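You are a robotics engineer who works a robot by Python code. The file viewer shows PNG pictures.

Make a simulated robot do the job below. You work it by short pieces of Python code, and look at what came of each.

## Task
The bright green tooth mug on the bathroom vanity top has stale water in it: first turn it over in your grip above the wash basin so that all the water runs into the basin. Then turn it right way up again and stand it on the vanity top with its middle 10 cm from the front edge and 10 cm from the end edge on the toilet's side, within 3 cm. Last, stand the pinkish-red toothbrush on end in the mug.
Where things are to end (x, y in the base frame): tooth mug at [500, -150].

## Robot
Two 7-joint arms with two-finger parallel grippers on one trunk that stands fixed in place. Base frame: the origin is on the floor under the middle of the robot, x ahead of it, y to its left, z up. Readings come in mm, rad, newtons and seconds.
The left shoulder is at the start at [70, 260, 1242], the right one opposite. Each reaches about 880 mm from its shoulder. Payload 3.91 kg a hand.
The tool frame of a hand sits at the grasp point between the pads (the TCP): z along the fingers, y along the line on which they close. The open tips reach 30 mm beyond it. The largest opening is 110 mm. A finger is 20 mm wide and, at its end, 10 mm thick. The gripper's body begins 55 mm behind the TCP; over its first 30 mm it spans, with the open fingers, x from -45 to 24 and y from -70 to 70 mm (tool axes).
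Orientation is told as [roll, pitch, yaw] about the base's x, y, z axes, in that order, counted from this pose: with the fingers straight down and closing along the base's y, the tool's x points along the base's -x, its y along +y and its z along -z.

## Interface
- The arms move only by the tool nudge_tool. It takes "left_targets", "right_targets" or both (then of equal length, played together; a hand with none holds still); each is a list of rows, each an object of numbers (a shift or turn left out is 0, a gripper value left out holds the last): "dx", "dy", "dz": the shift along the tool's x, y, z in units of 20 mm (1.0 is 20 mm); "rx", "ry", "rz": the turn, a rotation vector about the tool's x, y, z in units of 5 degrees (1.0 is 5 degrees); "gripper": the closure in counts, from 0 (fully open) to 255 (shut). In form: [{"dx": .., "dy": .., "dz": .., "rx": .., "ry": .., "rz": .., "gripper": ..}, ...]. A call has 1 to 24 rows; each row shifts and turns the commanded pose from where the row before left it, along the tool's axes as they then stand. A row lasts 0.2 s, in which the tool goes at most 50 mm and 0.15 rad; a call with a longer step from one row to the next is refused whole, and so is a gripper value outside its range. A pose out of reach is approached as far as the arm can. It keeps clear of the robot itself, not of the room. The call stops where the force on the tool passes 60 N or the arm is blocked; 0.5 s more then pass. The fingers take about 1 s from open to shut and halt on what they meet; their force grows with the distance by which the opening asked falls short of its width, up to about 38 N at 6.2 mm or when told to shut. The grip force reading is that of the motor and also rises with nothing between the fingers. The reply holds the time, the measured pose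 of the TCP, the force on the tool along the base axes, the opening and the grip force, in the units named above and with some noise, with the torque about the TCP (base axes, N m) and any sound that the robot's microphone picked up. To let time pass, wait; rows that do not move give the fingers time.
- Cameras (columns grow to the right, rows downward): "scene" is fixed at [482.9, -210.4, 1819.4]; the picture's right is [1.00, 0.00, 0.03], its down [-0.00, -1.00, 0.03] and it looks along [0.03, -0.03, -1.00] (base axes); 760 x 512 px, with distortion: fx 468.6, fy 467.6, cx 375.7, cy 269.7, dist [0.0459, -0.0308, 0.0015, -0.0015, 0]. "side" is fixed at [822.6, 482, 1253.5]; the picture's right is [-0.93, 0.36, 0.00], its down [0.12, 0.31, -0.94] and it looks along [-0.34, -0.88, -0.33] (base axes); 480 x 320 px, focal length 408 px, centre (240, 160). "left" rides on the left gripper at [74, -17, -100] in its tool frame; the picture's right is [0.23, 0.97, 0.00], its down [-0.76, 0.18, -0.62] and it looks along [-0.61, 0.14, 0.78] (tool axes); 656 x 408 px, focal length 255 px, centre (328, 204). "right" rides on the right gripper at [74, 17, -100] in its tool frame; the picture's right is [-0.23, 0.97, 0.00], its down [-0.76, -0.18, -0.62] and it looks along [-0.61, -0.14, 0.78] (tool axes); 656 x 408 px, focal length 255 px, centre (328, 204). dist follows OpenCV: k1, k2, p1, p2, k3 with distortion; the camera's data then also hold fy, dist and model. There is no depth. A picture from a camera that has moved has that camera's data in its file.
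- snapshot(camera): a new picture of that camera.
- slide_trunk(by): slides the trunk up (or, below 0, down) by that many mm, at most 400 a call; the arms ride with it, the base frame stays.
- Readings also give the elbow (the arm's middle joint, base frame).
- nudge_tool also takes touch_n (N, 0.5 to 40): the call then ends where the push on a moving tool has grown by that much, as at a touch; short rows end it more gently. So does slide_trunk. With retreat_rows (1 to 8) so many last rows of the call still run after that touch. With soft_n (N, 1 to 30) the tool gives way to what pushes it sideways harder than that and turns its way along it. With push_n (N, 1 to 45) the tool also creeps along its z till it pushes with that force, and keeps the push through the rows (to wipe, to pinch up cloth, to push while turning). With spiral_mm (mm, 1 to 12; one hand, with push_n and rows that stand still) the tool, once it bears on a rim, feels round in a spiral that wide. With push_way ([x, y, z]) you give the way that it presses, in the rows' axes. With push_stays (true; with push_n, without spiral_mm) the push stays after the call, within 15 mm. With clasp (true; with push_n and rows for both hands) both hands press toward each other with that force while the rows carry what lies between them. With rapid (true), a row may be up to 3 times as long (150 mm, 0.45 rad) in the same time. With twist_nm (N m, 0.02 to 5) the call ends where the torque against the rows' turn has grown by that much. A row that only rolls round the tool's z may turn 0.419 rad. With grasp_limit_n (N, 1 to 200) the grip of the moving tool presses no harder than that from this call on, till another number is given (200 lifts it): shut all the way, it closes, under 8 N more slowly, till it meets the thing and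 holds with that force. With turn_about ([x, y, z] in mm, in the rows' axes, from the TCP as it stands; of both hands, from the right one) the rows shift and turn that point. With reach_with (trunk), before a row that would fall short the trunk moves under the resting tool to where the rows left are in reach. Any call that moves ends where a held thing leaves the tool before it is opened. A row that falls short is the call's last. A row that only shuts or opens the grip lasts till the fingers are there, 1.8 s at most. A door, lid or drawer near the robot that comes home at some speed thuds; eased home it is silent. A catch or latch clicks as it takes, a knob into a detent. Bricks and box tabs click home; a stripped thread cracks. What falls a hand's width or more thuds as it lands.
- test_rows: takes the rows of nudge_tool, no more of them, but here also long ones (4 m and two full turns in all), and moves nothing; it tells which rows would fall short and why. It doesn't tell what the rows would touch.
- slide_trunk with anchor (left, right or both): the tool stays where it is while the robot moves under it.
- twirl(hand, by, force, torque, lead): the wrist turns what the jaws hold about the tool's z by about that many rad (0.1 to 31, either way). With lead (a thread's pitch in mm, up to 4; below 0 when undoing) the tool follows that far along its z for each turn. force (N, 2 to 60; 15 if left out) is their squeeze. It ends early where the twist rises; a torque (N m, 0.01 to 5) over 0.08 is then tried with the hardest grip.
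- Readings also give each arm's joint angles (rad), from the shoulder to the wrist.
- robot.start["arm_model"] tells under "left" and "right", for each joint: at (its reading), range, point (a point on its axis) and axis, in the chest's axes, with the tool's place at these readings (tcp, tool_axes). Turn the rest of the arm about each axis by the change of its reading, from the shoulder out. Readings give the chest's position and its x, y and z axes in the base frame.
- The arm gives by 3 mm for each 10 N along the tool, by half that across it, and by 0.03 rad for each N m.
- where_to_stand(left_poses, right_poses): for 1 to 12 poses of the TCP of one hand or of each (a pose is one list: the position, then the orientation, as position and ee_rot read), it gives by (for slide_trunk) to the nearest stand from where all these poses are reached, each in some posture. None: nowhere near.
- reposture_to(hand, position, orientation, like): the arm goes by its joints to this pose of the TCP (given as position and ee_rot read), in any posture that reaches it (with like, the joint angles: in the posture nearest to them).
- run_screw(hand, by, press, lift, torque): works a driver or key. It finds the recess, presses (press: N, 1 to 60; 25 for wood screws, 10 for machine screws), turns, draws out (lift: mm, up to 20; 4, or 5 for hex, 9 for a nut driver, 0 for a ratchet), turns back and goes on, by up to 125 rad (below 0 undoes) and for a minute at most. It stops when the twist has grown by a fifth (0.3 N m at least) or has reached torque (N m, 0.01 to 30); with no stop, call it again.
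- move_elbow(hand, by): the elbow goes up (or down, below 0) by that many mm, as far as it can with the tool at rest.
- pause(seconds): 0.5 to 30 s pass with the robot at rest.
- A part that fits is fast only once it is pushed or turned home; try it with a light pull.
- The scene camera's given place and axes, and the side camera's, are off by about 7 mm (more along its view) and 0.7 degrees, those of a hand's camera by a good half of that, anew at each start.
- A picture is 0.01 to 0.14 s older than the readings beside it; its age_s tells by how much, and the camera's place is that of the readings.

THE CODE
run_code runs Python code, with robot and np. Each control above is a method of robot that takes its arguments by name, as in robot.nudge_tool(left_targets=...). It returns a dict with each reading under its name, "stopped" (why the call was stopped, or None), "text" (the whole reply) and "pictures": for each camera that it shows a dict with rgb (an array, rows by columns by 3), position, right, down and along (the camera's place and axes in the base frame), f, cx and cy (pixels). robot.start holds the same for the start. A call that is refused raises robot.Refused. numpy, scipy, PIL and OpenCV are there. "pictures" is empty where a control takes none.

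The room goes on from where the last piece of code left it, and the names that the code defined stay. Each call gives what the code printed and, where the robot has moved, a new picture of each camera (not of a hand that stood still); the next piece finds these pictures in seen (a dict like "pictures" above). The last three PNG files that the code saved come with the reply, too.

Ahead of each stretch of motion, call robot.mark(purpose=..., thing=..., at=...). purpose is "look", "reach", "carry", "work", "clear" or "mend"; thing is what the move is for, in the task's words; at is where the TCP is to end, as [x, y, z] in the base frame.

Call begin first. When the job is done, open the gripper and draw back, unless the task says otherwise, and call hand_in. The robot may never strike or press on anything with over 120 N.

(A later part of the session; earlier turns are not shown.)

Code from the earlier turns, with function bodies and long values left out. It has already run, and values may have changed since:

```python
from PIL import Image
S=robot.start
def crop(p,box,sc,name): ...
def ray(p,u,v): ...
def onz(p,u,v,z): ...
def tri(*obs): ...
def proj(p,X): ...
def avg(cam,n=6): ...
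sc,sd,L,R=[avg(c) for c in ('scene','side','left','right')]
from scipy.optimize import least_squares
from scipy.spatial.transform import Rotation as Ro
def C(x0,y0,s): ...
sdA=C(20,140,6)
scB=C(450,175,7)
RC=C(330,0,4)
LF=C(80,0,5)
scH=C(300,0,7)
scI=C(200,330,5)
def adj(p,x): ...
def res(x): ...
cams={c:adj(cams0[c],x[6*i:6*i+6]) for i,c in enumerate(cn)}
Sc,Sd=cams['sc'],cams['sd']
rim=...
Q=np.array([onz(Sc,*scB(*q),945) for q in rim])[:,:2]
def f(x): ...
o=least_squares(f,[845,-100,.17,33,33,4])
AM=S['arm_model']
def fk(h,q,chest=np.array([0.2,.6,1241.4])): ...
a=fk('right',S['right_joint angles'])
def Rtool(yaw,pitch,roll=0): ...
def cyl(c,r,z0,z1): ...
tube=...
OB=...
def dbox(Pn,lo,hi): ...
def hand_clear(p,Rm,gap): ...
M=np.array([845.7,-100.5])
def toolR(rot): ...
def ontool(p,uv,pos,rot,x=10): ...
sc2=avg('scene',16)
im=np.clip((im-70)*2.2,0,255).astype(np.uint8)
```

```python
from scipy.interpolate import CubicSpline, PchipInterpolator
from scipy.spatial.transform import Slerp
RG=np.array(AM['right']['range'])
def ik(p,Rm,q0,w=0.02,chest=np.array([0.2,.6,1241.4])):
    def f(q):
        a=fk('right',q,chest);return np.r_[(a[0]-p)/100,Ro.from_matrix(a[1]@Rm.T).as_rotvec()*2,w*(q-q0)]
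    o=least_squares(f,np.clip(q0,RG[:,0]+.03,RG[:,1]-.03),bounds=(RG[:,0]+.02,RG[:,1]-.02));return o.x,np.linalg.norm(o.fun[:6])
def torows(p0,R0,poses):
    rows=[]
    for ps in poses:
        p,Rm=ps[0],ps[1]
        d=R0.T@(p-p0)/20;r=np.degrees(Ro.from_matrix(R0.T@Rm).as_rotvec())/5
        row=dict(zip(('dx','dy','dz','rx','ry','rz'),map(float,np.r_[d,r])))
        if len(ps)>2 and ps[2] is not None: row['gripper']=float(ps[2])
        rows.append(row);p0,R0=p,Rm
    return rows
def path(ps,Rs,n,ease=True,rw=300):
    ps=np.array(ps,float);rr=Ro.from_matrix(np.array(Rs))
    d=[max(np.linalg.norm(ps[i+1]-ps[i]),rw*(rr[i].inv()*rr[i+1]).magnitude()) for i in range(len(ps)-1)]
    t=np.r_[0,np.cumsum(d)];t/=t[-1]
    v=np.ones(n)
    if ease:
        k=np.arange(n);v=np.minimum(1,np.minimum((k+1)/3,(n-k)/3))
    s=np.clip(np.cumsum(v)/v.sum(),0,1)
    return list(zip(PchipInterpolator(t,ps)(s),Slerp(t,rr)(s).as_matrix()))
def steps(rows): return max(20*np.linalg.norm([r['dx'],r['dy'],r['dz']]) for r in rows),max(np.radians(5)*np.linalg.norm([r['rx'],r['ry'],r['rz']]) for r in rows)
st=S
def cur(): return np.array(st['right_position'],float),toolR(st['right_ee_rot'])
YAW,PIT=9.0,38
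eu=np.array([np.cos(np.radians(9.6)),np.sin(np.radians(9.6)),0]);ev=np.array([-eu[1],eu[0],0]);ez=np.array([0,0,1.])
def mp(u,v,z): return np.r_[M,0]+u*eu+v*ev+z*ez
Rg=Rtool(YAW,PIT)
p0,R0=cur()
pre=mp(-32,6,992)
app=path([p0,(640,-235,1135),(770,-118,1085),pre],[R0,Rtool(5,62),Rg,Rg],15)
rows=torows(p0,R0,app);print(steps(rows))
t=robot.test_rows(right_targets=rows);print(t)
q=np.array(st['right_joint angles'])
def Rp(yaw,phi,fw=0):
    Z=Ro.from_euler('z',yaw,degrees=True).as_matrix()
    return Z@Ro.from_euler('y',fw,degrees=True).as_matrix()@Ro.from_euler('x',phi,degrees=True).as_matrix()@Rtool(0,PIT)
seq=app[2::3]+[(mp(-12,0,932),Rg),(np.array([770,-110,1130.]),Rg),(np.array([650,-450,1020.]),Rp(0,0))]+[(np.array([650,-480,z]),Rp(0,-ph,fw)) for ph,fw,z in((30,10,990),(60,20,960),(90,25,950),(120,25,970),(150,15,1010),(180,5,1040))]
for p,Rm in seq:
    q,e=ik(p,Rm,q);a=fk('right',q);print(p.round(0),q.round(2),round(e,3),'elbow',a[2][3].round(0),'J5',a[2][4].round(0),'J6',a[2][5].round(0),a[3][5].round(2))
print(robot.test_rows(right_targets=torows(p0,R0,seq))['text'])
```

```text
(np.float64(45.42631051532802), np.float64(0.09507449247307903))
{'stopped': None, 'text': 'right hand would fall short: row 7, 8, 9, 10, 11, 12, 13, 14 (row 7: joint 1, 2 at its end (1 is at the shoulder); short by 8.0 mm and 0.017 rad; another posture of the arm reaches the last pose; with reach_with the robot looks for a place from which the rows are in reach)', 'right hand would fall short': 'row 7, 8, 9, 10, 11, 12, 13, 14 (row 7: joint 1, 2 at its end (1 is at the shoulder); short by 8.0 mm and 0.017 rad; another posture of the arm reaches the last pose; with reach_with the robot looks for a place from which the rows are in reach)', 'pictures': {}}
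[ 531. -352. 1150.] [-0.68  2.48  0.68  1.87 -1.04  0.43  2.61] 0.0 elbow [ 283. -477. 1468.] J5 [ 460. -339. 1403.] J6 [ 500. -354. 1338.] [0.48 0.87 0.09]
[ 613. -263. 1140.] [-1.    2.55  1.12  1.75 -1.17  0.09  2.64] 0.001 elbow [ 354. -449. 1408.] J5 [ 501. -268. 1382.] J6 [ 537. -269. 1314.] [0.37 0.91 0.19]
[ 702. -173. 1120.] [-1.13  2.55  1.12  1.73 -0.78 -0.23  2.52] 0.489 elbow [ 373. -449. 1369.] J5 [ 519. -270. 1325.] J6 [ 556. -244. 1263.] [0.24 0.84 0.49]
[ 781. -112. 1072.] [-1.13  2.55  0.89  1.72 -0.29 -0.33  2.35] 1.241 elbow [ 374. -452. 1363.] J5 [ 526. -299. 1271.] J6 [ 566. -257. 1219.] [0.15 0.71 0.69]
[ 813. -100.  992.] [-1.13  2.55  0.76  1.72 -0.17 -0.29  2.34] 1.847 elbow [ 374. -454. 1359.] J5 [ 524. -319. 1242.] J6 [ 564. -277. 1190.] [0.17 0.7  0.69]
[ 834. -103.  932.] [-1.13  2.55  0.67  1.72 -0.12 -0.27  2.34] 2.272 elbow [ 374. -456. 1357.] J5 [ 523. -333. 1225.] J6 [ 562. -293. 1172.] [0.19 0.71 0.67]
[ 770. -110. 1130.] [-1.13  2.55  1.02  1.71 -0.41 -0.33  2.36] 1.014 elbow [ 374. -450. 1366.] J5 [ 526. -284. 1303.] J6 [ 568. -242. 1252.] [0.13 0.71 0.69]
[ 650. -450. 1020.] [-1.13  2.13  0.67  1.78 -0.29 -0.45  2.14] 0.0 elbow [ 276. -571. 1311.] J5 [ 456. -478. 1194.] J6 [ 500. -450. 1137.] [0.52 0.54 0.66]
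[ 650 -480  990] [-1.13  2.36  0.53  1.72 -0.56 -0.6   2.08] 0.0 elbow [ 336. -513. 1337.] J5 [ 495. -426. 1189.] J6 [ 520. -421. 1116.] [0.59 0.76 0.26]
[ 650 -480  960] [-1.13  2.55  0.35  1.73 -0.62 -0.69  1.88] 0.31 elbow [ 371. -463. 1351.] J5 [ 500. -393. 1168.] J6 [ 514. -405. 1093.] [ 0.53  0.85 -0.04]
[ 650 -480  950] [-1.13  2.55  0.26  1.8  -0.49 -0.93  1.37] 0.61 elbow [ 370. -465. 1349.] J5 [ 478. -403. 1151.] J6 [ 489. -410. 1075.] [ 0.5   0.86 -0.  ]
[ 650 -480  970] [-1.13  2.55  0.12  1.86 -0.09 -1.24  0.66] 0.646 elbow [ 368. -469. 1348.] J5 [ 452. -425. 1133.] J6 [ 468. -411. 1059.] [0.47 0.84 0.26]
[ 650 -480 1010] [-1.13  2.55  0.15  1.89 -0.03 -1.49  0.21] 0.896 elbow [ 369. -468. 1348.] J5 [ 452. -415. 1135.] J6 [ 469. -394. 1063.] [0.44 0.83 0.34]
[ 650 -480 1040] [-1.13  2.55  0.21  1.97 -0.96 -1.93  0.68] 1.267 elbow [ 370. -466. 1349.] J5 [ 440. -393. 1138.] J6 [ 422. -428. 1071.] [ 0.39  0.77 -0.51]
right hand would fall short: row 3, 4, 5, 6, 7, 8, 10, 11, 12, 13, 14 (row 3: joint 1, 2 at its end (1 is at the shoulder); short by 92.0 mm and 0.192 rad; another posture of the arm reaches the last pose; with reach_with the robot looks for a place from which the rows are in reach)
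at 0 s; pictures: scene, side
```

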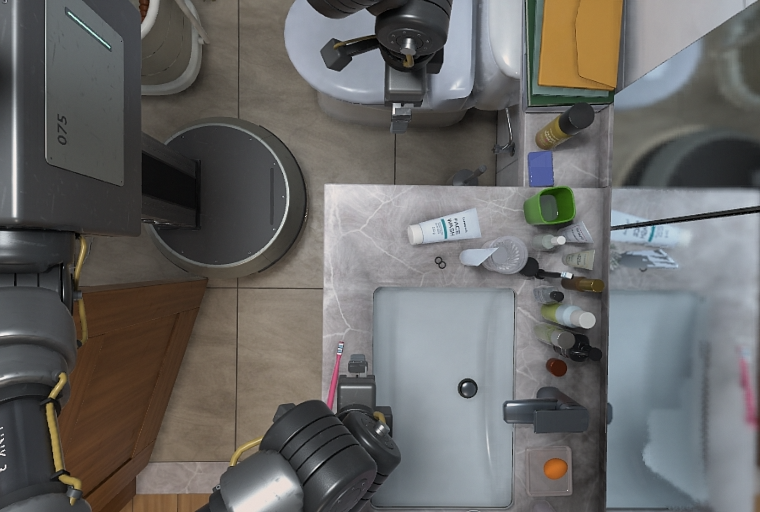

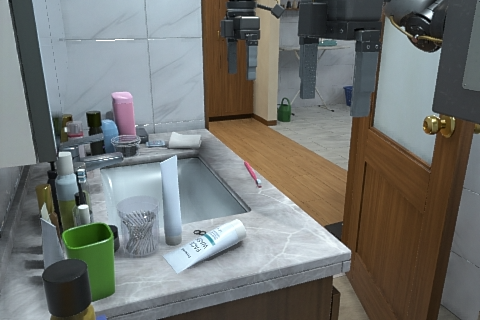

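```python
seq=[(np.array([640,-290,1140.]),Rtool(9,45)),(np.array([770,-118,1085.]),Rg),(pre,Rg),(mp(-12,0,932),Rg),(np.array([770,-110,1130.]),Rg),(np.array([650,-450,1020.]),Rp(0,0))]+[(np.array([650,-480,z]),Rp(0,-ph,fw)) for ph,fw,z in((30,10,990),(60,20,960),(90,25,950),(120,25,970),(150,15,1010),(180,5,1040))]+[(np.array([650,-480,950]),Rp(0,-90)),(np.array([650,-450,1020.]),Rp(0,0)),(np.array([500,-150,932.]),Rp(20,0))]
QS=[]
for qi in ([0.3,0.8,-0.6,1.8,0,-.5,.8],[0.6,1.0,-1.1,1.8,0,0,1.3],[1.4,1.0,-1.7,1.8,0,0,1.6]):
    q=np.array(qi);print()
    for i,(p,Rm) in enumerate(seq):
        q,e=ik(p,Rm,q);a=fk('right',q);print(p.round(0),q.round(2),round(e,3),'elbow',a[2][3].round(0),'J5',a[2][4].round(0),'J6',a[2][5].round(0),a[3][5].round(2))
        if i==0: QS.append(q)
for q1 in QS:
    q0=np.array(st['right_joint angles'])
    print([fk('right',q0+(q1-q0)*s)[0].round(0).tolist() for s in np.linspace(0,1,8)])
```

```text
[ 640. -290. 1140.] [ 1.53  0.8  -1.11  1.86 -1.45 -0.5   2.32] 0.001 elbow [ 353. -512. 1243.] J5 [ 481. -342. 1340.] J6 [ 507. -311. 1274.] [0.4  0.76 0.52]
[ 770. -118. 1085.] [ 1.49  0.34 -1.34  1.3  -0.96 -0.69  2.03] 0.0 elbow [ 436. -358. 1220.] J5 [ 596. -190. 1256.] J6 [ 622. -141. 1202.] [0.47 0.53 0.71]
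[ 813. -100.  992.] [ 1.39  0.22 -1.49  0.99 -0.62 -0.58  1.83] 0.0 elbow [ 441. -310. 1177.] J5 [ 628. -171. 1158.] J6 [ 665. -123. 1109.] [0.55 0.35 0.76]
[ 834. -103.  932.] [ 1.32  0.12 -1.56  0.73 -0.46 -0.43  1.72] 0.0 elbow [ 437. -273. 1147.] J5 [ 639. -166. 1096.] J6 [ 686. -126. 1049.] [0.58 0.25 0.78]
[ 770. -110. 1130.] [ 1.61  0.31 -1.4   1.28 -1.03 -0.62  2.14] 0.0 elbow [ 439. -347. 1263.] J5 [ 594. -176. 1305.] J6 [ 622. -133. 1247.] [0.43 0.61 0.66]
[ 650. -450. 1020.] [ 1.37  1.16 -1.48  1.76 -0.64 -0.53  1.89] 0.0 elbow [ 247. -593. 1208.] J5 [ 455. -487. 1188.] J6 [ 500. -450. 1137.] [0.59 0.31 0.75]
[ 650 -480  990] [ 1.45  1.02 -1.6   1.68 -0.92 -0.79  1.69] 0.0 elbow [ 292. -566. 1214.] J5 [ 492. -449. 1183.] J6 [ 520. -421. 1116.] [0.71 0.49 0.5 ]
[ 650 -480  960] [ 1.46  0.86 -1.77  1.6  -1.08 -1.04  1.5 ] 0.0 elbow [ 338. -526. 1207.] J5 [ 521. -394. 1142.] J6 [ 529. -379. 1066.] [0.73 0.65 0.22]
[ 650 -480  950] [ 1.54  0.74 -2.13  1.6  -0.98 -1.26  1.27] 0.0 elbow [ 367. -495. 1218.] J5 [ 515. -366. 1091.] J6 [ 514. -363. 1013.] [0.66 0.75 0.02]
[ 650 -480  970] [ 1.64  0.57 -2.55  1.6  -0.99 -1.48  1.27] 0.038 elbow [ 400. -448. 1238.] J5 [ 503. -350. 1052.] J6 [ 490. -375.  980.] [ 0.5   0.79 -0.35]
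[ 650 -480 1010] [ 1.5   0.55 -2.55  1.4  -1.45 -1.95  1.48] 0.006 elbow [ 400. -441. 1193.] J5 [ 511. -370. 1000.] J6 [ 479. -421.  951.] [ 0.43  0.47 -0.77]
[ 650 -480 1040] [ 1.48  0.49 -2.55  1.23 -1.45 -1.99  1.16] 0.648 elbow [ 409. -421. 1186.] J5 [ 543. -368. 1001.] J6 [ 514. -422.  953.] [ 0.52  0.4  -0.75]
[ 650 -480  950] [ 1.49  0.62 -2.34  1.5  -0.94 -1.59  1.75] 0.0 elbow [ 389. -460. 1195.] J5 [ 510. -353. 1026.] J6 [ 500. -363.  950.] [ 0.61  0.78 -0.18]
[ 650. -450. 1020.] [ 1.7   1.13 -1.96  1.77 -0.49 -0.48  1.99] 0.0 elbow [ 257. -590. 1254.] J5 [ 455. -483. 1191.] J6 [ 500. -450. 1137.] [0.56 0.41 0.72]
[ 500. -150.  932.] [ 1.39  0.7  -1.98  2.27 -0.36 -1.17  2.05] 0.0 elbow [ 370. -482. 1174.] J5 [ 377. -262. 1094.] J6 [ 359. -201. 1049.] [0.36 0.62 0.7 ]

[ 640. -290. 1140.] [ 1.62  0.83 -1.26  1.87 -1.36 -0.46  2.35] 0.001 elbow [ 347. -518. 1263.] J5 [ 479. -340. 1340.] J6 [ 507. -311. 1274.] [0.39 0.77 0.51]
[ 770. -118. 1085.] [ 1.55  0.34 -1.45  1.31 -0.93 -0.65  2.1 ] 0.0 elbow [ 437. -358. 1236.] J5 [ 594. -187. 1259.] J6 [ 622. -141. 1202.] [0.45 0.58 0.68]
[ 813. -100.  992.] [ 1.43  0.21 -1.58  0.99 -0.62 -0.54  1.91] 0.0 elbow [ 443. -309. 1189.] J5 [ 627. -167. 1160.] J6 [ 665. -123. 1109.] [0.52 0.42 0.74]
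[ 834. -103.  932.] [ 1.35  0.11 -1.65  0.73 -0.46 -0.4   1.81] 0.0 elbow [ 439. -271. 1155.] J5 [ 639. -163. 1098.] J6 [ 686. -126. 1049.] [0.56 0.32 0.77]
[ 770. -110. 1130.] [ 1.66  0.31 -1.5   1.29 -1.   -0.57  2.19] 0.0 elbow [ 438. -347. 1277.] J5 [ 592. -173. 1306.] J6 [ 622. -133. 1247.] [0.4  0.65 0.64]
[ 650. -450. 1020.] [ 1.45  1.16 -1.59  1.77 -0.61 -0.52  1.91] 0.0 elbow [ 249. -593. 1218.] J5 [ 455. -486. 1189.] J6 [ 500. -450. 1137.] [0.58 0.33 0.74]
[ 650 -480  990] [ 1.52  1.02 -1.71  1.68 -0.89 -0.77  1.72] 0.0 elbow [ 295. -565. 1226.] J5 [ 493. -447. 1184.] J6 [ 520. -421. 1116.] [0.7  0.52 0.48]
[ 650 -480  960] [ 1.52  0.84 -1.87  1.6  -1.06 -1.01  1.55] 0.0 elbow [ 344. -522. 1219.] J5 [ 522. -390. 1142.] J6 [ 529. -379. 1066.] [0.72 0.67 0.17]
[ 650 -480  950] [ 1.57  0.72 -2.18  1.59 -1.   -1.24  1.33] 0.0 elbow [ 372. -489. 1224.] J5 [ 517. -361. 1091.] J6 [ 514. -363. 1013.] [ 0.64  0.77 -0.04]
[ 650 -480  970] [ 1.64  0.57 -2.55  1.6  -1.   -1.48  1.27] 0.038 elbow [ 400. -448. 1238.] J5 [ 503. -350. 1052.] J6 [ 490. -375.  980.] [ 0.5   0.79 -0.36]
[ 650 -480 1010] [ 1.5   0.55 -2.55  1.4  -1.45 -1.95  1.48] 0.006 elbow [ 400. -441. 1193.] J5 [ 511. -370. 1000.] J6 [ 479. -421.  951.] [ 0.43  0.47 -0.77]
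[ 650 -480 1040] [ 1.48  0.49 -2.55  1.23 -1.45 -1.99  1.16] 0.648 elbow [ 409. -421. 1186.] J5 [ 543. -368. 1001.] J6 [ 514. -422.  953.] [ 0.52  0.4  -0.75]
[ 650 -480  950] [ 1.49  0.62 -2.34  1.5  -0.94 -1.59  1.75] 0.0 elbow [ 389. -460. 1195.] J5 [ 510. -353. 1026.] J6 [ 500. -363.  950.] [ 0.61  0.78 -0.18]
[ 650. -450. 1020.] [ 1.7   1.13 -1.96  1.77 -0.49 -0.48  1.99] 0.0 elbow [ 257. -590. 1254.] J5 [ 455. -483. 1191.] J6 [ 500. -450. 1137.] [0.56 0.41 0.72]
[ 500. -150.  932.] [ 1.39  0.7  -1.98  2.27 -0.36 -1.17  2.05] 0.0 elbow [ 370. -482. 1174.] J5 [ 377. -262. 1094.] J6 [ 359. -201. 1049.] [0.36 0.62 0.7 ]

[ 640. -290. 1140.] [ 1.97  0.83 -1.83  1.9  -1.03 -0.35  2.44] 0.001 elbow [ 329. -518. 1343.] J5 [ 473. -334. 1340.] J6 [ 507. -311. 1274.] [0.33 0.82 0.46]
[ 770. -118. 1085.] [ 1.76  0.31 -1.87  1.34 -0.77 -0.46  2.37] 0.0 elbow [ 435. -346. 1301.] J5 [ 587. -172. 1264.] J6 [ 622. -141. 1202.] [0.31 0.77 0.55]
[ 813. -100.  992.] [ 1.58  0.16 -1.96  1.01 -0.55 -0.39  2.23] 0.0 elbow [ 448. -293. 1234.] J5 [ 624. -153. 1167.] J6 [ 665. -123. 1109.] [0.39 0.68 0.62]
[ 834. -103.  932.] [ 1.45  0.07 -2.01  0.74 -0.42 -0.28  2.14] 0.0 elbow [ 445. -258. 1184.] J5 [ 638. -152. 1104.] J6 [ 686. -126. 1049.] [0.43 0.62 0.66]
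[ 770. -110. 1130.] [ 1.85  0.28 -1.88  1.33 -0.83 -0.39  2.42] 0.0 elbow [ 430. -335. 1335.] J5 [ 583. -159. 1309.] J6 [ 622. -133. 1247.] [0.28 0.81 0.52]
[ 650. -450. 1020.] [ 1.76  1.12 -2.04  1.78 -0.46 -0.48  2.02] 0.0 elbow [ 259. -588. 1263.] J5 [ 455. -482. 1191.] J6 [ 500. -450. 1137.] [0.56 0.43 0.71]
[ 650 -480  990] [ 1.8   0.94 -2.17  1.7  -0.75 -0.68  1.88] 0.0 elbow [ 311. -550. 1280.] J5 [ 494. -437. 1187.] J6 [ 520. -421. 1116.] [0.66 0.64 0.39]
[ 650 -480  960] [ 1.74  0.72 -2.3   1.62 -0.97 -0.87  1.78] 0.0 elbow [ 369. -491. 1273.] J5 [ 524. -373. 1143.] J6 [ 529. -379. 1066.] [ 0.64  0.77 -0.01]
[ 650 -480  950] [ 1.69  0.56 -2.47  1.58 -1.07 -1.12  1.64] 0.0 elbow [ 401. -445. 1255.] J5 [ 522. -338. 1086.] J6 [ 514. -363. 1013.] [ 0.53  0.79 -0.32]
[ 650 -480  970] [ 1.64  0.56 -2.55  1.6  -1.01 -1.48  1.28] 0.038 elbow [ 400. -447. 1238.] J5 [ 503. -349. 1052.] J6 [ 490. -375.  980.] [ 0.49  0.79 -0.37]
[ 650 -480 1010] [ 1.5   0.55 -2.55  1.4  -1.45 -1.95  1.48] 0.006 elbow [ 400. -441. 1193.] J5 [ 511. -370. 1000.] J6 [ 479. -421.  951.] [ 0.43  0.47 -0.77]
[ 650 -480 1040] [ 1.48  0.49 -2.55  1.23 -1.45 -1.99  1.16] 0.648 elbow [ 409. -421. 1186.] J5 [ 543. -368. 1001.] J6 [ 514. -422.  953.] [ 0.52  0.4  -0.75]
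[ 650 -480  950] [ 1.49  0.62 -2.34  1.5  -0.94 -1.59  1.75] 0.0 elbow [ 389. -460. 1195.] J5 [ 510. -353. 1026.] J6 [ 500. -363.  950.] [ 0.61  0.78 -0.18]
[ 650. -450. 1020.] [ 1.7   1.13 -1.96  1.77 -0.49 -0.48  1.99] 0.0 elbow [ 257. -590. 1254.] J5 [ 455. -483. 1191.] J6 [ 500. -450. 1137.] [0.56 0.41 0.72]
[ 500. -150.  932.] [ 1.39  0.7  -1.98  2.27 -0.36 -1.17  2.05] 0.0 elbow [ 370. -482. 1174.] J5 [ 377. -262. 1094.] J6 [ 359. -201. 1049.] [0.36 0.62 0.7 ]
[[477.0, -415.0, 1153.0], [449.0, -526.0, 1172.0], [420.0, -590.0, 1142.0], [422.0, -599.0, 1088.0], [463.0, -557.0, 1042.0], [528.0, -480.0, 1032.0], [593.0, -385.0, 1067.0], [640.0, -290.0, 1140.0]]
[[477.0, -415.0, 1153.0], [448.0, -527.0, 1172.0], [418.0, -590.0, 1141.0], [421.0, -597.0, 1085.0], [465.0, -552.0, 1039.0], [531.0, -472.0, 1032.0], [595.0, -379.0, 1068.0], [640.0, -290.0, 1140.0]]
[[477.0, -415.0, 1153.0], [441.0, -534.0, 1169.0], [411.0, -593.0, 1128.0], [424.0, -582.0, 1063.0], [478.0, -517.0, 1021.0], [546.0, -424.0, 1024.0], [602.0, -340.0, 1067.0], [640.0, -290.0, 1140.0]]
at 0 s; pictures: none, as the robot has not moved
```

```python
import time
_m=AM['right'];_P=np.array(_m['point']);_A=np.array(_m['axis']);_A/=np.linalg.norm(_A,axis=1)[:,None];_at=np.array(_m['at'])
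def fkb(Q,chest):
    n=len(Q);Rr=np.tile(np.eye(3),(n,1,1));t=np.zeros((n,3));ps=[]
    for i in range(7):
        ps.append(Rr@_P[i]+t+chest)
        Ri=Ro.from_rotvec(_A[i]*(Q[:,i]-_at[i])[:,None]).as_matrix()
        t=t+np.einsum('nij,nj->ni',Rr,_P[i]-Ri@_P[i]);Rr=Rr@Ri
    return Rr@np.array(_m['tcp'])+t+chest,Rr@np.array(_m['tool_axes']).T,np.stack(ps,1)
Rt=Rtool(0,PIT)
def plan(beta,dz,qi,top=178):
    th=np.radians(np.linspace(0,top,10));chest=np.array([0,0,1241.4+dz]);b=np.radians(beta);dvec=np.array([np.cos(b),np.sin(b),0])
    up=np.cos(th)[:,None]*ez-np.sin(th)[:,None]*dvec   # world up in mug frame
    lip=(np.array([12,0,14.])+dvec*38)@Rt
    def f(x):
        Q=x.reshape(-1,7);p,Rm,ps=fkb(Q,chest);l=p+Rm@lip
        w=np.exp(-((np.degrees(th)-85)/40)**2)
        return np.r_[((Rm[:,2,:]@Rt.T-up)*10).ravel(),(l[:,0]-630)/40*(.3+w),(l[:,1]+470)/60*(.3+w),(l[:,2]-900)/60*w,
          np.maximum(0,945-ps[:,4:6,2]).ravel()/10,np.maximum(0,945-p[:,2])/10,np.diff(Q,axis=0).ravel()*.7,np.diff(Q,2,axis=0).ravel()*2,
          (np.maximum(0,RG[:,0]+.4-Q)*5).ravel(),(np.maximum(0,Q-RG[:,1]+.4)*5).ravel()]
    Q0=np.tile(qi,(10,1)).astype(float);Q0[:,6]-=np.sign(beta)*th*.8
    o=least_squares(f,Q0.ravel(),max_nfev=150);Q=o.x.reshape(-1,7);p,Rm,ps=fkb(Q,chest)
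    return o.cost,Q,p,Rm,ps,p+Rm@lip
RES={}
for beta in(60,-60):
  for dz in(0,-120):
    best=min((plan(beta,dz,np.array(qi)) for qi in ([1.37,1.16,-1.48,1.76,-.64,-.53,1.89],[.5,.6,-.4,1.8,-.5,-1,1],[.4,.1,0,1.8,0,-1.3,0])),key=lambda r:r[0]);RES[beta,dz]=best
    c,Q,p,Rm,ps,l=best;print(beta,dz,round(c,2))
    for k in range(0,10,1): print('  ',Q[k].round(2),'tcp',p[k].round(0),'z',Rm[k][:,2].round(2),'lip',l[k].round(0),'elb',ps[k,3].round(0),'J6',ps[k,5].round(0))
```

```text
60 0 0.31
   [ 0.71 -0.    0.63  1.8   1.07 -1.61 -1.62] tcp [ 601. -505.  994.] z [ 0.78 -0.08 -0.62] lip [ 635. -476. 1007.] elb [ 336. -276.  972.] J6 [ 452. -490. 1111.]
   [ 0.61  0.05  0.47  1.74  1.01 -1.54 -1.74] tcp [ 602. -506.  958.] z [ 0.68 -0.16 -0.71] lip [ 631. -469.  956.] elb [ 310. -295.  949.] J6 [ 471. -476. 1093.]
   [ 0.54  0.11  0.31  1.71  0.95 -1.44 -1.86] tcp [ 607. -507.  945.] z [ 0.63 -0.27 -0.72] lip [ 629. -469.  928.] elb [ 288. -312.  935.] J6 [ 487. -455. 1082.]
   [ 0.47  0.16  0.15  1.72  0.89 -1.29 -1.97] tcp [ 616. -503.  945.] z [ 0.64 -0.41 -0.65] lip [ 630. -470.  914.] elb [ 265. -325.  923.] J6 [ 494. -425. 1068.]
   [ 0.38  0.2   0.01  1.74  0.85 -1.07 -2.06] tcp [ 620. -493.  945.] z [ 0.69 -0.52 -0.5 ] lip [ 631. -471.  904.] elb [ 236. -336.  909.] J6 [ 489. -394. 1040.]
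   [ 0.29  0.25 -0.11  1.75  0.8  -0.81 -2.15] tcp [ 620. -478.  948.] z [ 0.76 -0.57 -0.3 ] lip [ 630. -470.  903.] elb [ 203. -350.  898.] J6 [ 475. -370. 1005.]
   [ 0.22  0.32 -0.2   1.77  0.76 -0.55 -2.26] tcp [ 618. -464.  971.] z [ 0.84 -0.54 -0.06] lip [ 630. -470.  926.] elb [ 177. -374.  895.] J6 [ 458. -362.  982.]
   [ 0.19  0.42 -0.26  1.8   0.72 -0.33 -2.37] tcp [ 615. -454. 1022.] z [ 0.88 -0.44  0.2 ] lip [ 633. -472.  982.] elb [ 165. -408.  905.] J6 [ 449. -371.  984.]
   [ 0.19  0.54 -0.3   1.82  0.68 -0.12 -2.49] tcp [ 609. -444. 1078.] z [ 0.86 -0.28  0.43] lip [ 633. -472. 1048.] elb [ 162. -446.  924.] J6 [ 446. -390.  997.]
   [ 0.21  0.66 -0.33  1.84  0.64  0.07 -2.6 ] tcp [ 598. -432. 1132.] z [ 0.79 -0.09  0.6 ] lip [ 626. -467. 1117.] elb [ 163. -484.  950.] J6 [ 447. -416. 1018.]
60 -120 0.77
   [ 1.85  1.34 -1.69  1.7  -0.81 -0.    1.67] tcp [ 610. -512. 1020.] z [ 0.76  0.22 -0.62] lip [ 631. -472. 1034.] elb [ 182. -622. 1150.] J6 [ 467. -554. 1137.]
   [ 1.84  1.26 -1.77  1.73 -0.89 -0.22  1.5 ] tcp [ 612. -512.  972.] z [ 0.7   0.03 -0.71] lip [ 631. -469.  970.] elb [ 210. -611. 1153.] J6 [ 479. -518. 1107.]
   [ 1.83  1.18 -1.84  1.77 -0.97 -0.44  1.34] tcp [ 614. -511.  946.] z [ 0.67 -0.15 -0.73] lip [ 629. -469.  929.] elb [ 237. -599. 1158.] J6 [ 487. -482. 1084.]
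   [ 1.84  1.1  -1.91  1.82 -1.02 -0.68  1.18] tcp [ 620. -504.  945.] z [ 0.69 -0.31 -0.65] lip [ 630. -469.  914.] elb [ 262. -584. 1164.] J6 [ 488. -445. 1068.]
   [ 1.82  1.03 -1.99  1.89 -1.02 -0.96  1.02] tcp [ 623. -493.  945.] z [ 0.75 -0.43 -0.5 ] lip [ 630. -470.  904.] elb [ 284. -571. 1164.] J6 [ 480. -411. 1039.]
   [ 1.79  0.97 -2.08  1.95 -0.99 -1.26  0.86] tcp [ 621. -479.  949.] z [ 0.81 -0.5  -0.3 ] lip [ 629. -470.  903.] elb [ 303. -557. 1159.] J6 [ 466. -384. 1005.]
   [ 1.84  0.94 -2.15  2.   -0.97 -1.51  0.66] tcp [ 619. -468.  991.] z [ 0.85 -0.51 -0.06] lip [ 631. -473.  946.] elb [ 311. -549. 1169.] J6 [ 457. -370. 1003.]
   [ 2.01  0.91 -2.17  2.02 -1.   -1.62  0.38] tcp [ 630. -455. 1105.] z [ 0.85 -0.5   0.19] lip [ 646. -475. 1065.] elb [ 307. -542. 1214.] J6 [ 469. -361. 1069.]
   [ 2.25  0.84 -2.17  1.98 -1.04 -1.64  0.05] tcp [ 629. -433. 1251.] z [ 0.78 -0.47  0.42] lip [ 646. -467. 1222.] elb [ 293. -524. 1279.] J6 [ 481. -345. 1171.]
   [ 2.46  0.74 -2.18  1.93 -1.08 -1.62 -0.3 ] tcp [ 605. -401. 1378.] z [ 0.68 -0.42  0.6 ] lip [ 615. -445. 1363.] elb [ 271. -497. 1340.] J6 [ 475. -322. 1265.]
-60 0 0.39
   [ 0.56  0.53 -0.18  1.8  -0.73 -1.62  1.48] tcp [ 632. -431.  988.] z [ 0.62 -0.49 -0.62] lip [ 636. -476. 1002.] elb [ 270. -445.  978.] J6 [ 515. -338. 1106.]
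   [ 0.5   0.43 -0.07  1.74 -0.57 -1.57  1.6 ] tcp [ 636. -425.  954.] z [ 0.58 -0.4  -0.71] lip [ 629. -472.  952.] elb [ 264. -414.  954.] J6 [ 526. -349. 1089.]
   [ 0.47  0.35  0.04  1.72 -0.41 -1.49  1.73] tcp [ 643. -428.  945.] z [ 0.62 -0.31 -0.72] lip [ 628. -469.  928.] elb [ 257. -391.  938.] J6 [ 526. -369. 1082.]
   [ 0.4   0.29  0.13  1.75 -0.25 -1.33  1.86] tcp [ 647. -438.  945.] z [ 0.71 -0.26 -0.65] lip [ 630. -470.  914.] elb [ 240. -374.  922.] J6 [ 512. -388. 1068.]
   [ 0.31  0.24  0.2   1.78 -0.09 -1.09  1.99] tcp [ 643. -449.  945.] z [ 0.82 -0.26 -0.5 ] lip [ 631. -470.  904.] elb [ 211. -355.  902.] J6 [ 486. -399. 1040.]
   [ 0.22  0.17  0.23  1.8   0.05 -0.79  2.13] tcp [ 632. -458.  946.] z [ 0.9  -0.32 -0.3 ] lip [ 630. -470.  901.] elb [ 180. -332.  885.] J6 [ 461. -398. 1002.]
   [ 0.17  0.11  0.23  1.81  0.19 -0.49  2.26] tcp [ 618. -463.  967.] z [ 0.91 -0.4  -0.06] lip [ 630. -470.  922.] elb [ 162. -307.  876.] J6 [ 445. -387.  978.]
   [ 0.18  0.05  0.22  1.83  0.32 -0.24  2.39] tcp [ 606. -467. 1019.] z [ 0.85 -0.5   0.2 ] lip [ 632. -471.  979.] elb [ 169. -287.  876.] J6 [ 446. -372.  982.]
   [ 0.27  0.02  0.19  1.85  0.43 -0.03  2.5 ] tcp [ 595. -468. 1094.] z [ 0.7  -0.57  0.43] lip [ 632. -472. 1064.] elb [ 199. -272.  885.] J6 [ 462. -359. 1013.]
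   [ 0.38 -0.01  0.15  1.86  0.55  0.14  2.61] tcp [ 577. -465. 1174.] z [ 0.49 -0.63  0.6 ] lip [ 621. -470. 1159.] elb [ 239. -261.  902.] J6 [ 483. -346. 1060.]
-60 -120 0.92
   [ 0.61  0.37  0.06  1.83 -0.27 -1.62  0.62] tcp [ 652. -451.  947.] z [ 0.69 -0.38 -0.62] lip [ 664. -495.  961.] elb [ 298. -399.  852.] J6 [ 521. -379. 1065.]
   [ 0.67  0.3   0.12  1.76 -0.14 -1.69  0.82] tcp [ 660. -453.  944.] z [ 0.64 -0.32 -0.7 ] lip [ 660. -500.  943.] elb [ 317. -376.  858.] J6 [ 538. -392. 1077.]
   [ 0.67  0.23  0.18  1.78 -0.01 -1.7   1.04] tcp [ 659. -445.  944.] z [ 0.66 -0.25 -0.71] lip [ 648. -488.  927.] elb [ 323. -353.  854.] J6 [ 533. -398. 1079.]
   [ 0.63  0.17  0.23  1.85  0.11 -1.63  1.27] tcp [ 650. -442.  945.] z [ 0.73 -0.21 -0.65] lip [ 635. -474.  914.] elb [ 312. -332.  838.] J6 [ 511. -401. 1067.]
   [ 0.55  0.12  0.28  1.93  0.22 -1.43  1.49] tcp [ 643. -449.  945.] z [ 0.83 -0.26 -0.5 ] lip [ 630. -470.  904.] elb [ 290. -312.  816.] J6 [ 486. -400. 1040.]
   [ 0.46  0.05  0.29  1.99  0.31 -1.15  1.71] tcp [ 632. -457.  952.] z [ 0.88 -0.36 -0.3 ] lip [ 630. -470.  906.] elb [ 264. -289.  797.] J6 [ 464. -389. 1009.]
   [ 0.42  0.01  0.27  2.03  0.36 -0.87  1.91] tcp [ 620. -464.  986.] z [ 0.88 -0.46 -0.06] lip [ 631. -471.  941.] elb [ 251. -273.  788.] J6 [ 452. -376.  997.]
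   [ 0.42 -0.    0.24  2.05  0.4  -0.6   2.1 ] tcp [ 607. -467. 1036.] z [ 0.82 -0.54  0.2 ] lip [ 632. -472.  996.] elb [ 251. -267.  788.] J6 [ 451. -365.  999.]
   [ 0.47 -0.    0.21  2.04  0.43 -0.36  2.3 ] tcp [ 593. -466. 1097.] z [ 0.7  -0.57  0.42] lip [ 630. -470. 1067.] elb [ 267. -266.  797.] J6 [ 460. -357. 1016.]
   [ 0.54 -0.    0.18  2.02  0.47 -0.15  2.5 ] tcp [ 576. -462. 1154.] z [ 0.54 -0.59  0.6 ] lip [ 620. -465. 1138.] elb [ 290. -264.  812.] J6 [ 474. -350. 1039.]
at 0 s; pictures: none, as the robot has not moved
```

```python
def Rpour(psi,th,beta=60):
    b=np.radians(beta);ax=np.array([-np.sin(b),np.cos(b),0])
    Rm=Ro.from_rotvec(ax*np.radians(th)).as_matrix()@Rt
    h=np.degrees(np.arctan2(Rm[1,2],Rm[0,2]))
    return Ro.from_euler('z',psi-h,degrees=True).as_matrix()@Rm
for tgt,Rq in (((640,-290,1110.),Rtool(9,30)),((620,-330,1110.),Rtool(5,30))):
  seq=[(np.array(tgt),Rq),(np.array([770,-118,1085.]),Rg),(pre,Rg),(mp(-12,0,932),Rg),(np.array([770,-110,1130.]),Rg),(np.array([670,-300,1120.]),Rpour(-5,0))]+[(np.array([620,y,z]),Rpour(-20,th)) for th,y,z in((0,-500,990.),(40,-505,950),(80,-495,945),(120,-465,970),(150,-450,1030),(178,-440,1080))]+[(np.array([620,-450,1000.]),Rpour(-15,90)),(np.array([560,-330,1000.]),Rpour(0,0)),(np.array([490,-153,932.]),Rpour(15,0))]
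  for qi in ([.7,.1,0,1.9,0,-1.5,0],[.7,.35,-.2,1.9,-.5,-1.5,.5]):
    q=np.array(qi);print()
    for i,(p,Rm) in enumerate(seq):
        q,e=ik(p,Rm,q);a=fk('right',q)
        if tgt[0]==640 or i==0: print(p.round(0),q.round(2),round(e,3),'elbow',a[2][3].round(0),'J5',a[2][4].round(0),'J6',a[2][5].round(0))
        if i==0: q1=q
    q0=np.array(st['right_joint angles'])
    print([fk('right',q0+(q1-q0)*s)[0].round(0).tolist() for s in np.linspace(0,1,8)])
```

```text
[ 640. -290. 1110.] [ 0.7  -0.29  0.43  2.05  0.08 -1.69 -0.66] 0.001 elbow [ 327. -162.  980.] J5 [ 448. -273. 1148.] J6 [ 477. -316. 1205.]
[ 770. -118. 1085.] [ 0.87 -0.21 -0.17  1.39  0.42 -1.36 -0.34] 0.0 elbow [ 373. -177. 1028.] J5 [ 562. -125. 1156.] J6 [ 622. -142. 1202.]
[ 813. -100.  992.] [ 0.87 -0.26 -0.05  1.06  0.26 -1.01 -0.28] 0.0 elbow [ 369. -161. 1029.] J5 [ 592. -117. 1084.] J6 [ 665. -123. 1109.]
[ 834. -103.  932.] [ 0.91 -0.24  0.02  0.79  0.17 -0.78 -0.23] 0.0 elbow [ 379. -168. 1040.] J5 [ 609. -125. 1041.] J6 [ 686. -126. 1049.]
[ 770. -110. 1130.] [ 0.95 -0.17 -0.22  1.4   0.3  -1.45 -0.17] 0.0 elbow [ 390. -188. 1051.] J5 [ 567. -129. 1193.] J6 [ 622. -133. 1247.]
[ 670. -300. 1120.] [ 0.74  0.14 -0.12  1.9   0.32 -1.74 -0.11] 0.0 elbow [ 345. -310.  985.] J5 [ 485. -275. 1169.] J6 [ 521. -287. 1237.]
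[ 620. -500.  990.] [ 0.51  0.06  0.49  1.83  0.16 -1.41 -0.36] 0.001 elbow [ 277. -298.  926.] J5 [ 438. -405. 1058.] J6 [ 479. -449. 1107.]
[ 620 -505  950] [ 0.49  0.14  0.53  1.72 -0.28 -1.47 -0.88] 0.0 elbow [ 269. -328.  926.] J5 [ 438. -444. 1040.] J6 [ 497. -460. 1088.]
[ 620 -495  945] [ 0.25  0.37  0.24  1.8  -0.27 -1.06 -1.27] 0.0 elbow [ 186. -404.  910.] J5 [ 395. -447. 1006.] J6 [ 465. -439. 1039.]
[ 620 -465  970] [ 0.13  0.3   0.07  1.8   0.24 -0.48 -2.1 ] 0.0 elbow [ 146. -373.  887.] J5 [ 373. -382.  944.] J6 [ 442. -400.  976.]
[ 620 -450 1030] [ 0.15  0.31 -0.02  1.75  0.4  -0.08 -2.5 ] 0.0 elbow [ 155. -373.  889.] J5 [ 385. -366.  935.] J6 [ 452. -389.  966.]
[ 620 -440 1080] [ 0.23  0.34 -0.11  1.66  0.53  0.23 -2.9 ] 0.0 elbow [ 181. -381.  900.] J5 [ 412. -361.  934.] J6 [ 477. -388.  966.]
[ 620. -450. 1000.] [ 0.44 -0.11  0.65  1.95 -0.33 -1.14 -2.05] 0.002 elbow [ 253. -237.  909.] J5 [ 399. -381. 1023.] J6 [ 451. -405. 1075.]
[ 560. -330. 1000.] [ 0.41 -0.3   0.5   2.21 -0.01 -1.64 -0.57] 0.001 elbow [ 242. -161.  917.] J5 [ 374. -289. 1062.] J6 [ 410. -330. 1117.]
[ 490. -153.  932.] [-0.03 -0.38  0.09  2.3  -0.26 -1.4  -0.26] 0.002 elbow [  91. -123.  888.] J5 [ 287. -187.  999.] J6 [ 345. -192. 1049.]
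[[477.0, -415.0, 1153.0], [521.0, -476.0, 1176.0], [549.0, -535.0, 1206.0], [557.0, -591.0, 1218.0], [559.0, -621.0, 1191.0], [579.0, -590.0, 1134.0], [617.0, -476.0, 1091.0], [640.0, -290.0, 1110.0]]

[ 640. -290. 1110.] [ 0.76 -0.38  0.61  2.05 -0.24 -1.69 -0.52] 0.001 elbow [ 334. -135.  999.] J5 [ 446. -281. 1143.] J6 [ 477. -316. 1205.]
[ 770. -118. 1085.] [ 0.87 -0.16 -0.19  1.41  0.21 -1.37 -0.12] 0.001 elbow [ 374. -193. 1024.] J5 [ 563. -141. 1152.] J6 [ 622. -142. 1202.]
[ 813. -100.  992.] [ 0.87 -0.2  -0.14  1.06  0.15 -1.03 -0.09] 0.0 elbow [ 372. -182. 1025.] J5 [ 593. -129. 1081.] J6 [ 665. -123. 1109.]
[ 834. -103.  932.] [ 0.91 -0.19 -0.1   0.79  0.1  -0.8  -0.07] 0.0 elbow [ 381. -184. 1037.] J5 [ 610. -134. 1038.] J6 [ 686. -126. 1049.]
[ 770. -110. 1130.] [ 0.95 -0.15 -0.21  1.41  0.16 -1.46 -0.04] 0.0 elbow [ 391. -196. 1049.] J5 [ 568. -139. 1192.] J6 [ 622. -133. 1247.]
[ 670. -300. 1120.] [ 0.73  0.11 -0.06  1.91  0.17 -1.73 -0.04] 0.0 elbow [ 344. -298.  982.] J5 [ 484. -281. 1169.] J6 [ 521. -287. 1237.]
[ 620. -500.  990.] [ 0.5   0.07  0.5   1.83  0.04 -1.41 -0.26] 0.0 elbow [ 274. -302.  924.] J5 [ 434. -411. 1056.] J6 [ 479. -449. 1107.]
[ 620 -505  950] [ 0.49  0.15  0.54  1.72 -0.4  -1.47 -0.78] 0.0 elbow [ 269. -332.  927.] J5 [ 436. -451. 1041.] J6 [ 497. -460. 1088.]
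[ 620 -495  945] [ 0.24  0.41  0.21  1.8  -0.28 -1.06 -1.21] 0.0 elbow [ 183. -416.  915.] J5 [ 395. -451. 1008.] J6 [ 465. -439. 1039.]
[ 620 -465  970] [ 0.12  0.33  0.03  1.8   0.28 -0.48 -2.08] 0.001 elbow [ 145. -383.  891.] J5 [ 373. -383.  944.] J6 [ 442. -400.  976.]
[ 620 -450 1030] [ 0.15  0.34 -0.06  1.75  0.44 -0.08 -2.48] 0.0 elbow [ 155. -382.  892.] J5 [ 385. -366.  934.] J6 [ 452. -389.  966.]
[ 620 -440 1080] [ 0.23  0.36 -0.15  1.65  0.57  0.22 -2.88] 0.0 elbow [ 182. -389.  903.] J5 [ 412. -360.  934.] J6 [ 477. -388.  966.]
[ 620. -450. 1000.] [ 0.42 -0.09  0.63  1.95 -0.34 -1.14 -2.01] 0.002 elbow [ 249. -245.  907.] J5 [ 398. -383. 1023.] J6 [ 451. -405. 1075.]
[ 560. -330. 1000.] [ 0.41 -0.3   0.5   2.21 -0.   -1.64 -0.57] 0.001 elbow [ 241. -162.  917.] J5 [ 374. -289. 1062.] J6 [ 410. -330. 1117.]
[ 490. -153.  932.] [-0.03 -0.37  0.08  2.3  -0.25 -1.4  -0.26] 0.002 elbow [  90. -125.  887.] J5 [ 287. -187.  999.] J6 [ 345. -192. 1049.]
[[477.0, -415.0, 1153.0], [516.0, -481.0, 1181.0], [539.0, -544.0, 1210.0], [545.0, -600.0, 1218.0], [550.0, -626.0, 1187.0], [574.0, -591.0, 1130.0], [616.0, -475.0, 1090.0], [640.0, -290.0, 1110.0]]

[ 620. -330. 1110.] [ 0.69 -0.23  0.45  2.11  0.16 -1.73 -0.7 ] 0.001 elbow [ 327. -186.  972.] J5 [ 433. -297. 1148.] J6 [ 456. -344. 1205.]
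[[477.0, -415.0, 1153.0], [523.0, -472.0, 1178.0], [552.0, -527.0, 1216.0], [556.0, -585.0, 1238.0], [550.0, -624.0, 1218.0], [559.0, -607.0, 1159.0], [593.0, -507.0, 1105.0], [620.0, -330.0, 1110.0]]

[ 620. -330. 1110.] [ 0.74 -0.32  0.61  2.11 -0.11 -1.73 -0.61] 0.001 elbow [ 335. -156.  990.] J5 [ 431. -303. 1145.] J6 [ 456. -344. 1205.]
[[477.0, -415.0, 1153.0], [519.0, -475.0, 1183.0], [544.0, -535.0, 1221.0], [546.0, -594.0, 1240.0], [541.0, -631.0, 1216.0], [554.0, -611.0, 1157.0], [591.0, -508.0, 1105.0], [620.0, -330.0, 1110.0]]
at 0 s; pictures: none, as the robot has not moved
```

```python
def rpy(Rm): return Ro.from_matrix(Rm@np.diag([-1.,1,-1])).as_euler('xyz')
tgt=np.array([640,-290,1115.]);Rq=Rtool(9,32)
q1,e=ik(tgt,Rq,np.array([0.75,0.25,-0.25,2.0,-0.3,-1.65,0.35]));print(q1,e,fk('right',q1)[2][3],rpy(Rq))
robot.mark(purpose='reach',thing='tooth mug',at=[834,-101,932])
try:
    st=robot.reposture_to(hand='right',position=tgt.tolist(),orientation=rpy(Rq).tolist(),like=q1.tolist());print(st['text'])
except robot.Refused as ex: print('refused',ex)
```

```text
[ 0.73  -0.294  0.465  2.046 -0.077 -1.732 -0.534] 0.0009780943949808444 [ 334.822 -162.999  987.027] [-0.    -1.012  0.157]
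time_s: 4.2
left_position: [530.3, 39.8, 1174.5]
left_ee_rot: [-0.001, 0.001, 0.0]
left_force: [-0.4, -0.3, -0.5]
left_moment: [-0.01, 0.0, 0.0]
left_finger_gap: 110.3
left_finger_force: 0.0
left_joint angles: [2.436, -0.086, -2.398, 1.569, -0.644, 0.862, -3.011]
left_elbow: [332.1, 206.7, 1509.8]
right_position: [638.9, -288.8, 1114.3]
right_ee_rot: [0.001, -1.009, 0.157]
right_force: [0.1, -0.1, 0.2]
right_moment: [0.02, 0.01, 0.0]
right_finger_gap: 110.0
right_finger_force: 0.0
right_joint angles: [1.251, 0.873, -0.946, 2.0, -1.203, -0.757, 2.143]
right_elbow: [320.9, -534.6, 1174.4]
trunk travel left (down, up): [-752.0, 188.0]
chest position: [0.2, -0.0, 1241.6]
chest axes: [[1.0, 0.0, -0.0002], [0.0, 1.0, 0.0], [0.0002, 0.0, 1.0]]
at 4 s; pictures: scene, right, side
```

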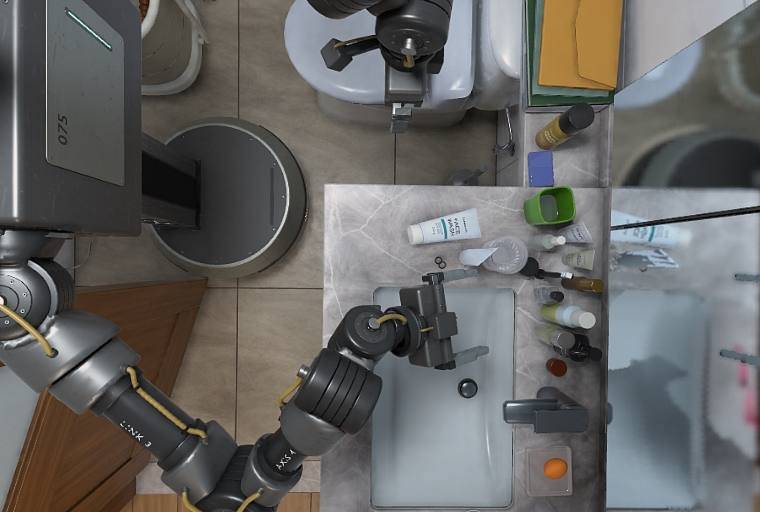

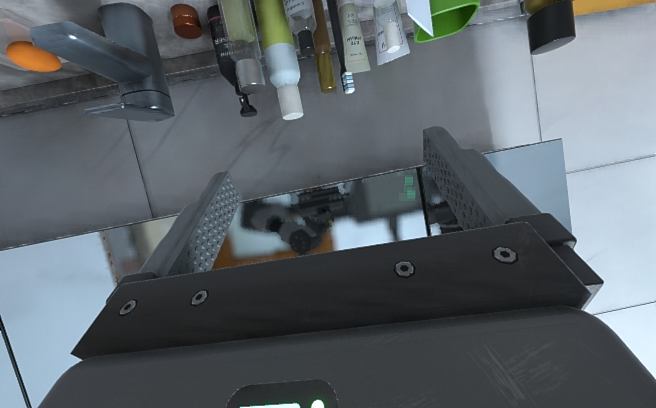

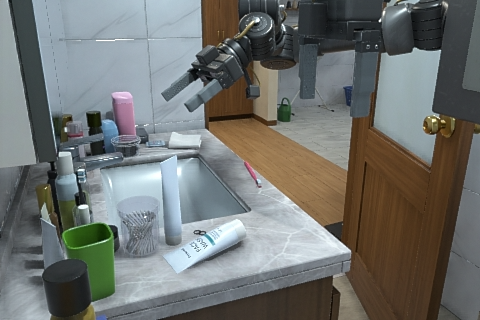

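```python
p0,R0=cur();R1pic=seen['right'];st1=st
head=[(np.array([770,-118,1085.]),Rg),(pre,Rg),(mp(-12,0,932),Rg),(np.array([770,-110,1130.]),Rg)]
for beta in (60,-60):
  for psi in(-40,-20,0,20,40):
    ys=[-500,-505,-495,-465,-450,-440] if beta>0 else [-430,-430,-440,-460,-465,-470]
    seq=head+[(np.array([670,-300,1120.]),Rpour(psi/2,0))]+[(np.array([630,y,z]),Rpour(psi,th,beta)) for th,y,z in zip((0,40,80,120,150,178),ys,(990.,950,945,975,1040,1090))]
    print(beta,psi,robot.test_rows(right_targets=torows(p0,R0,seq))['text'])
crop(seen['right'],(320,0,490,100),6,'a.png')
crop(seen['scene'],(290,320,400,450),8,'b.png')
crop(seen['side'],(150,0,330,120),6,'c.png')
```

```text
60 -40 right hand would fall short: row 5, 6, 10, 11 (row 5: joint 5, 7 at its end (1 is at the shoulder); short by 8.0 mm and 0.017 rad; another posture of the arm reaches the last pose; with reach_with the robot looks for a place from which the rows are in reach)
60 -20 every row is in reach
60 0 every row is in reach
60 20 every row is in reach
60 40 every row is in reach
-60 -40 right hand would fall short: row 5, 6, 7, 8, 9, 10, 11 (row 5: joint 5, 7 at its end (1 is at the shoulder); short by 8.0 mm and 0.017 rad; another posture of the arm reaches the last pose; with reach_with the robot looks for a place from which the rows are in reach)
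-60 -20 every row is in reach
-60 0 every row is in reach
-60 20 right hand would fall short: row 11 (row 11: joint 5, 7 at its end (1 is at the shoulder); short by 7.0 mm and 0.052 rad; another posture of the arm reaches the last pose; with reach_with the robot looks for a place from which the rows are in reach)
-60 40 right hand would fall short: row 11 (row 11: joint 5, 7 at its end (1 is at the shoulder); short by 12.0 mm and 0.105 rad; another posture of the arm reaches the last pose; with reach_with the robot looks for a place from which the rows are in reach)
at 4 s; pictures: scene, side, a.png, b.png, c.png
```

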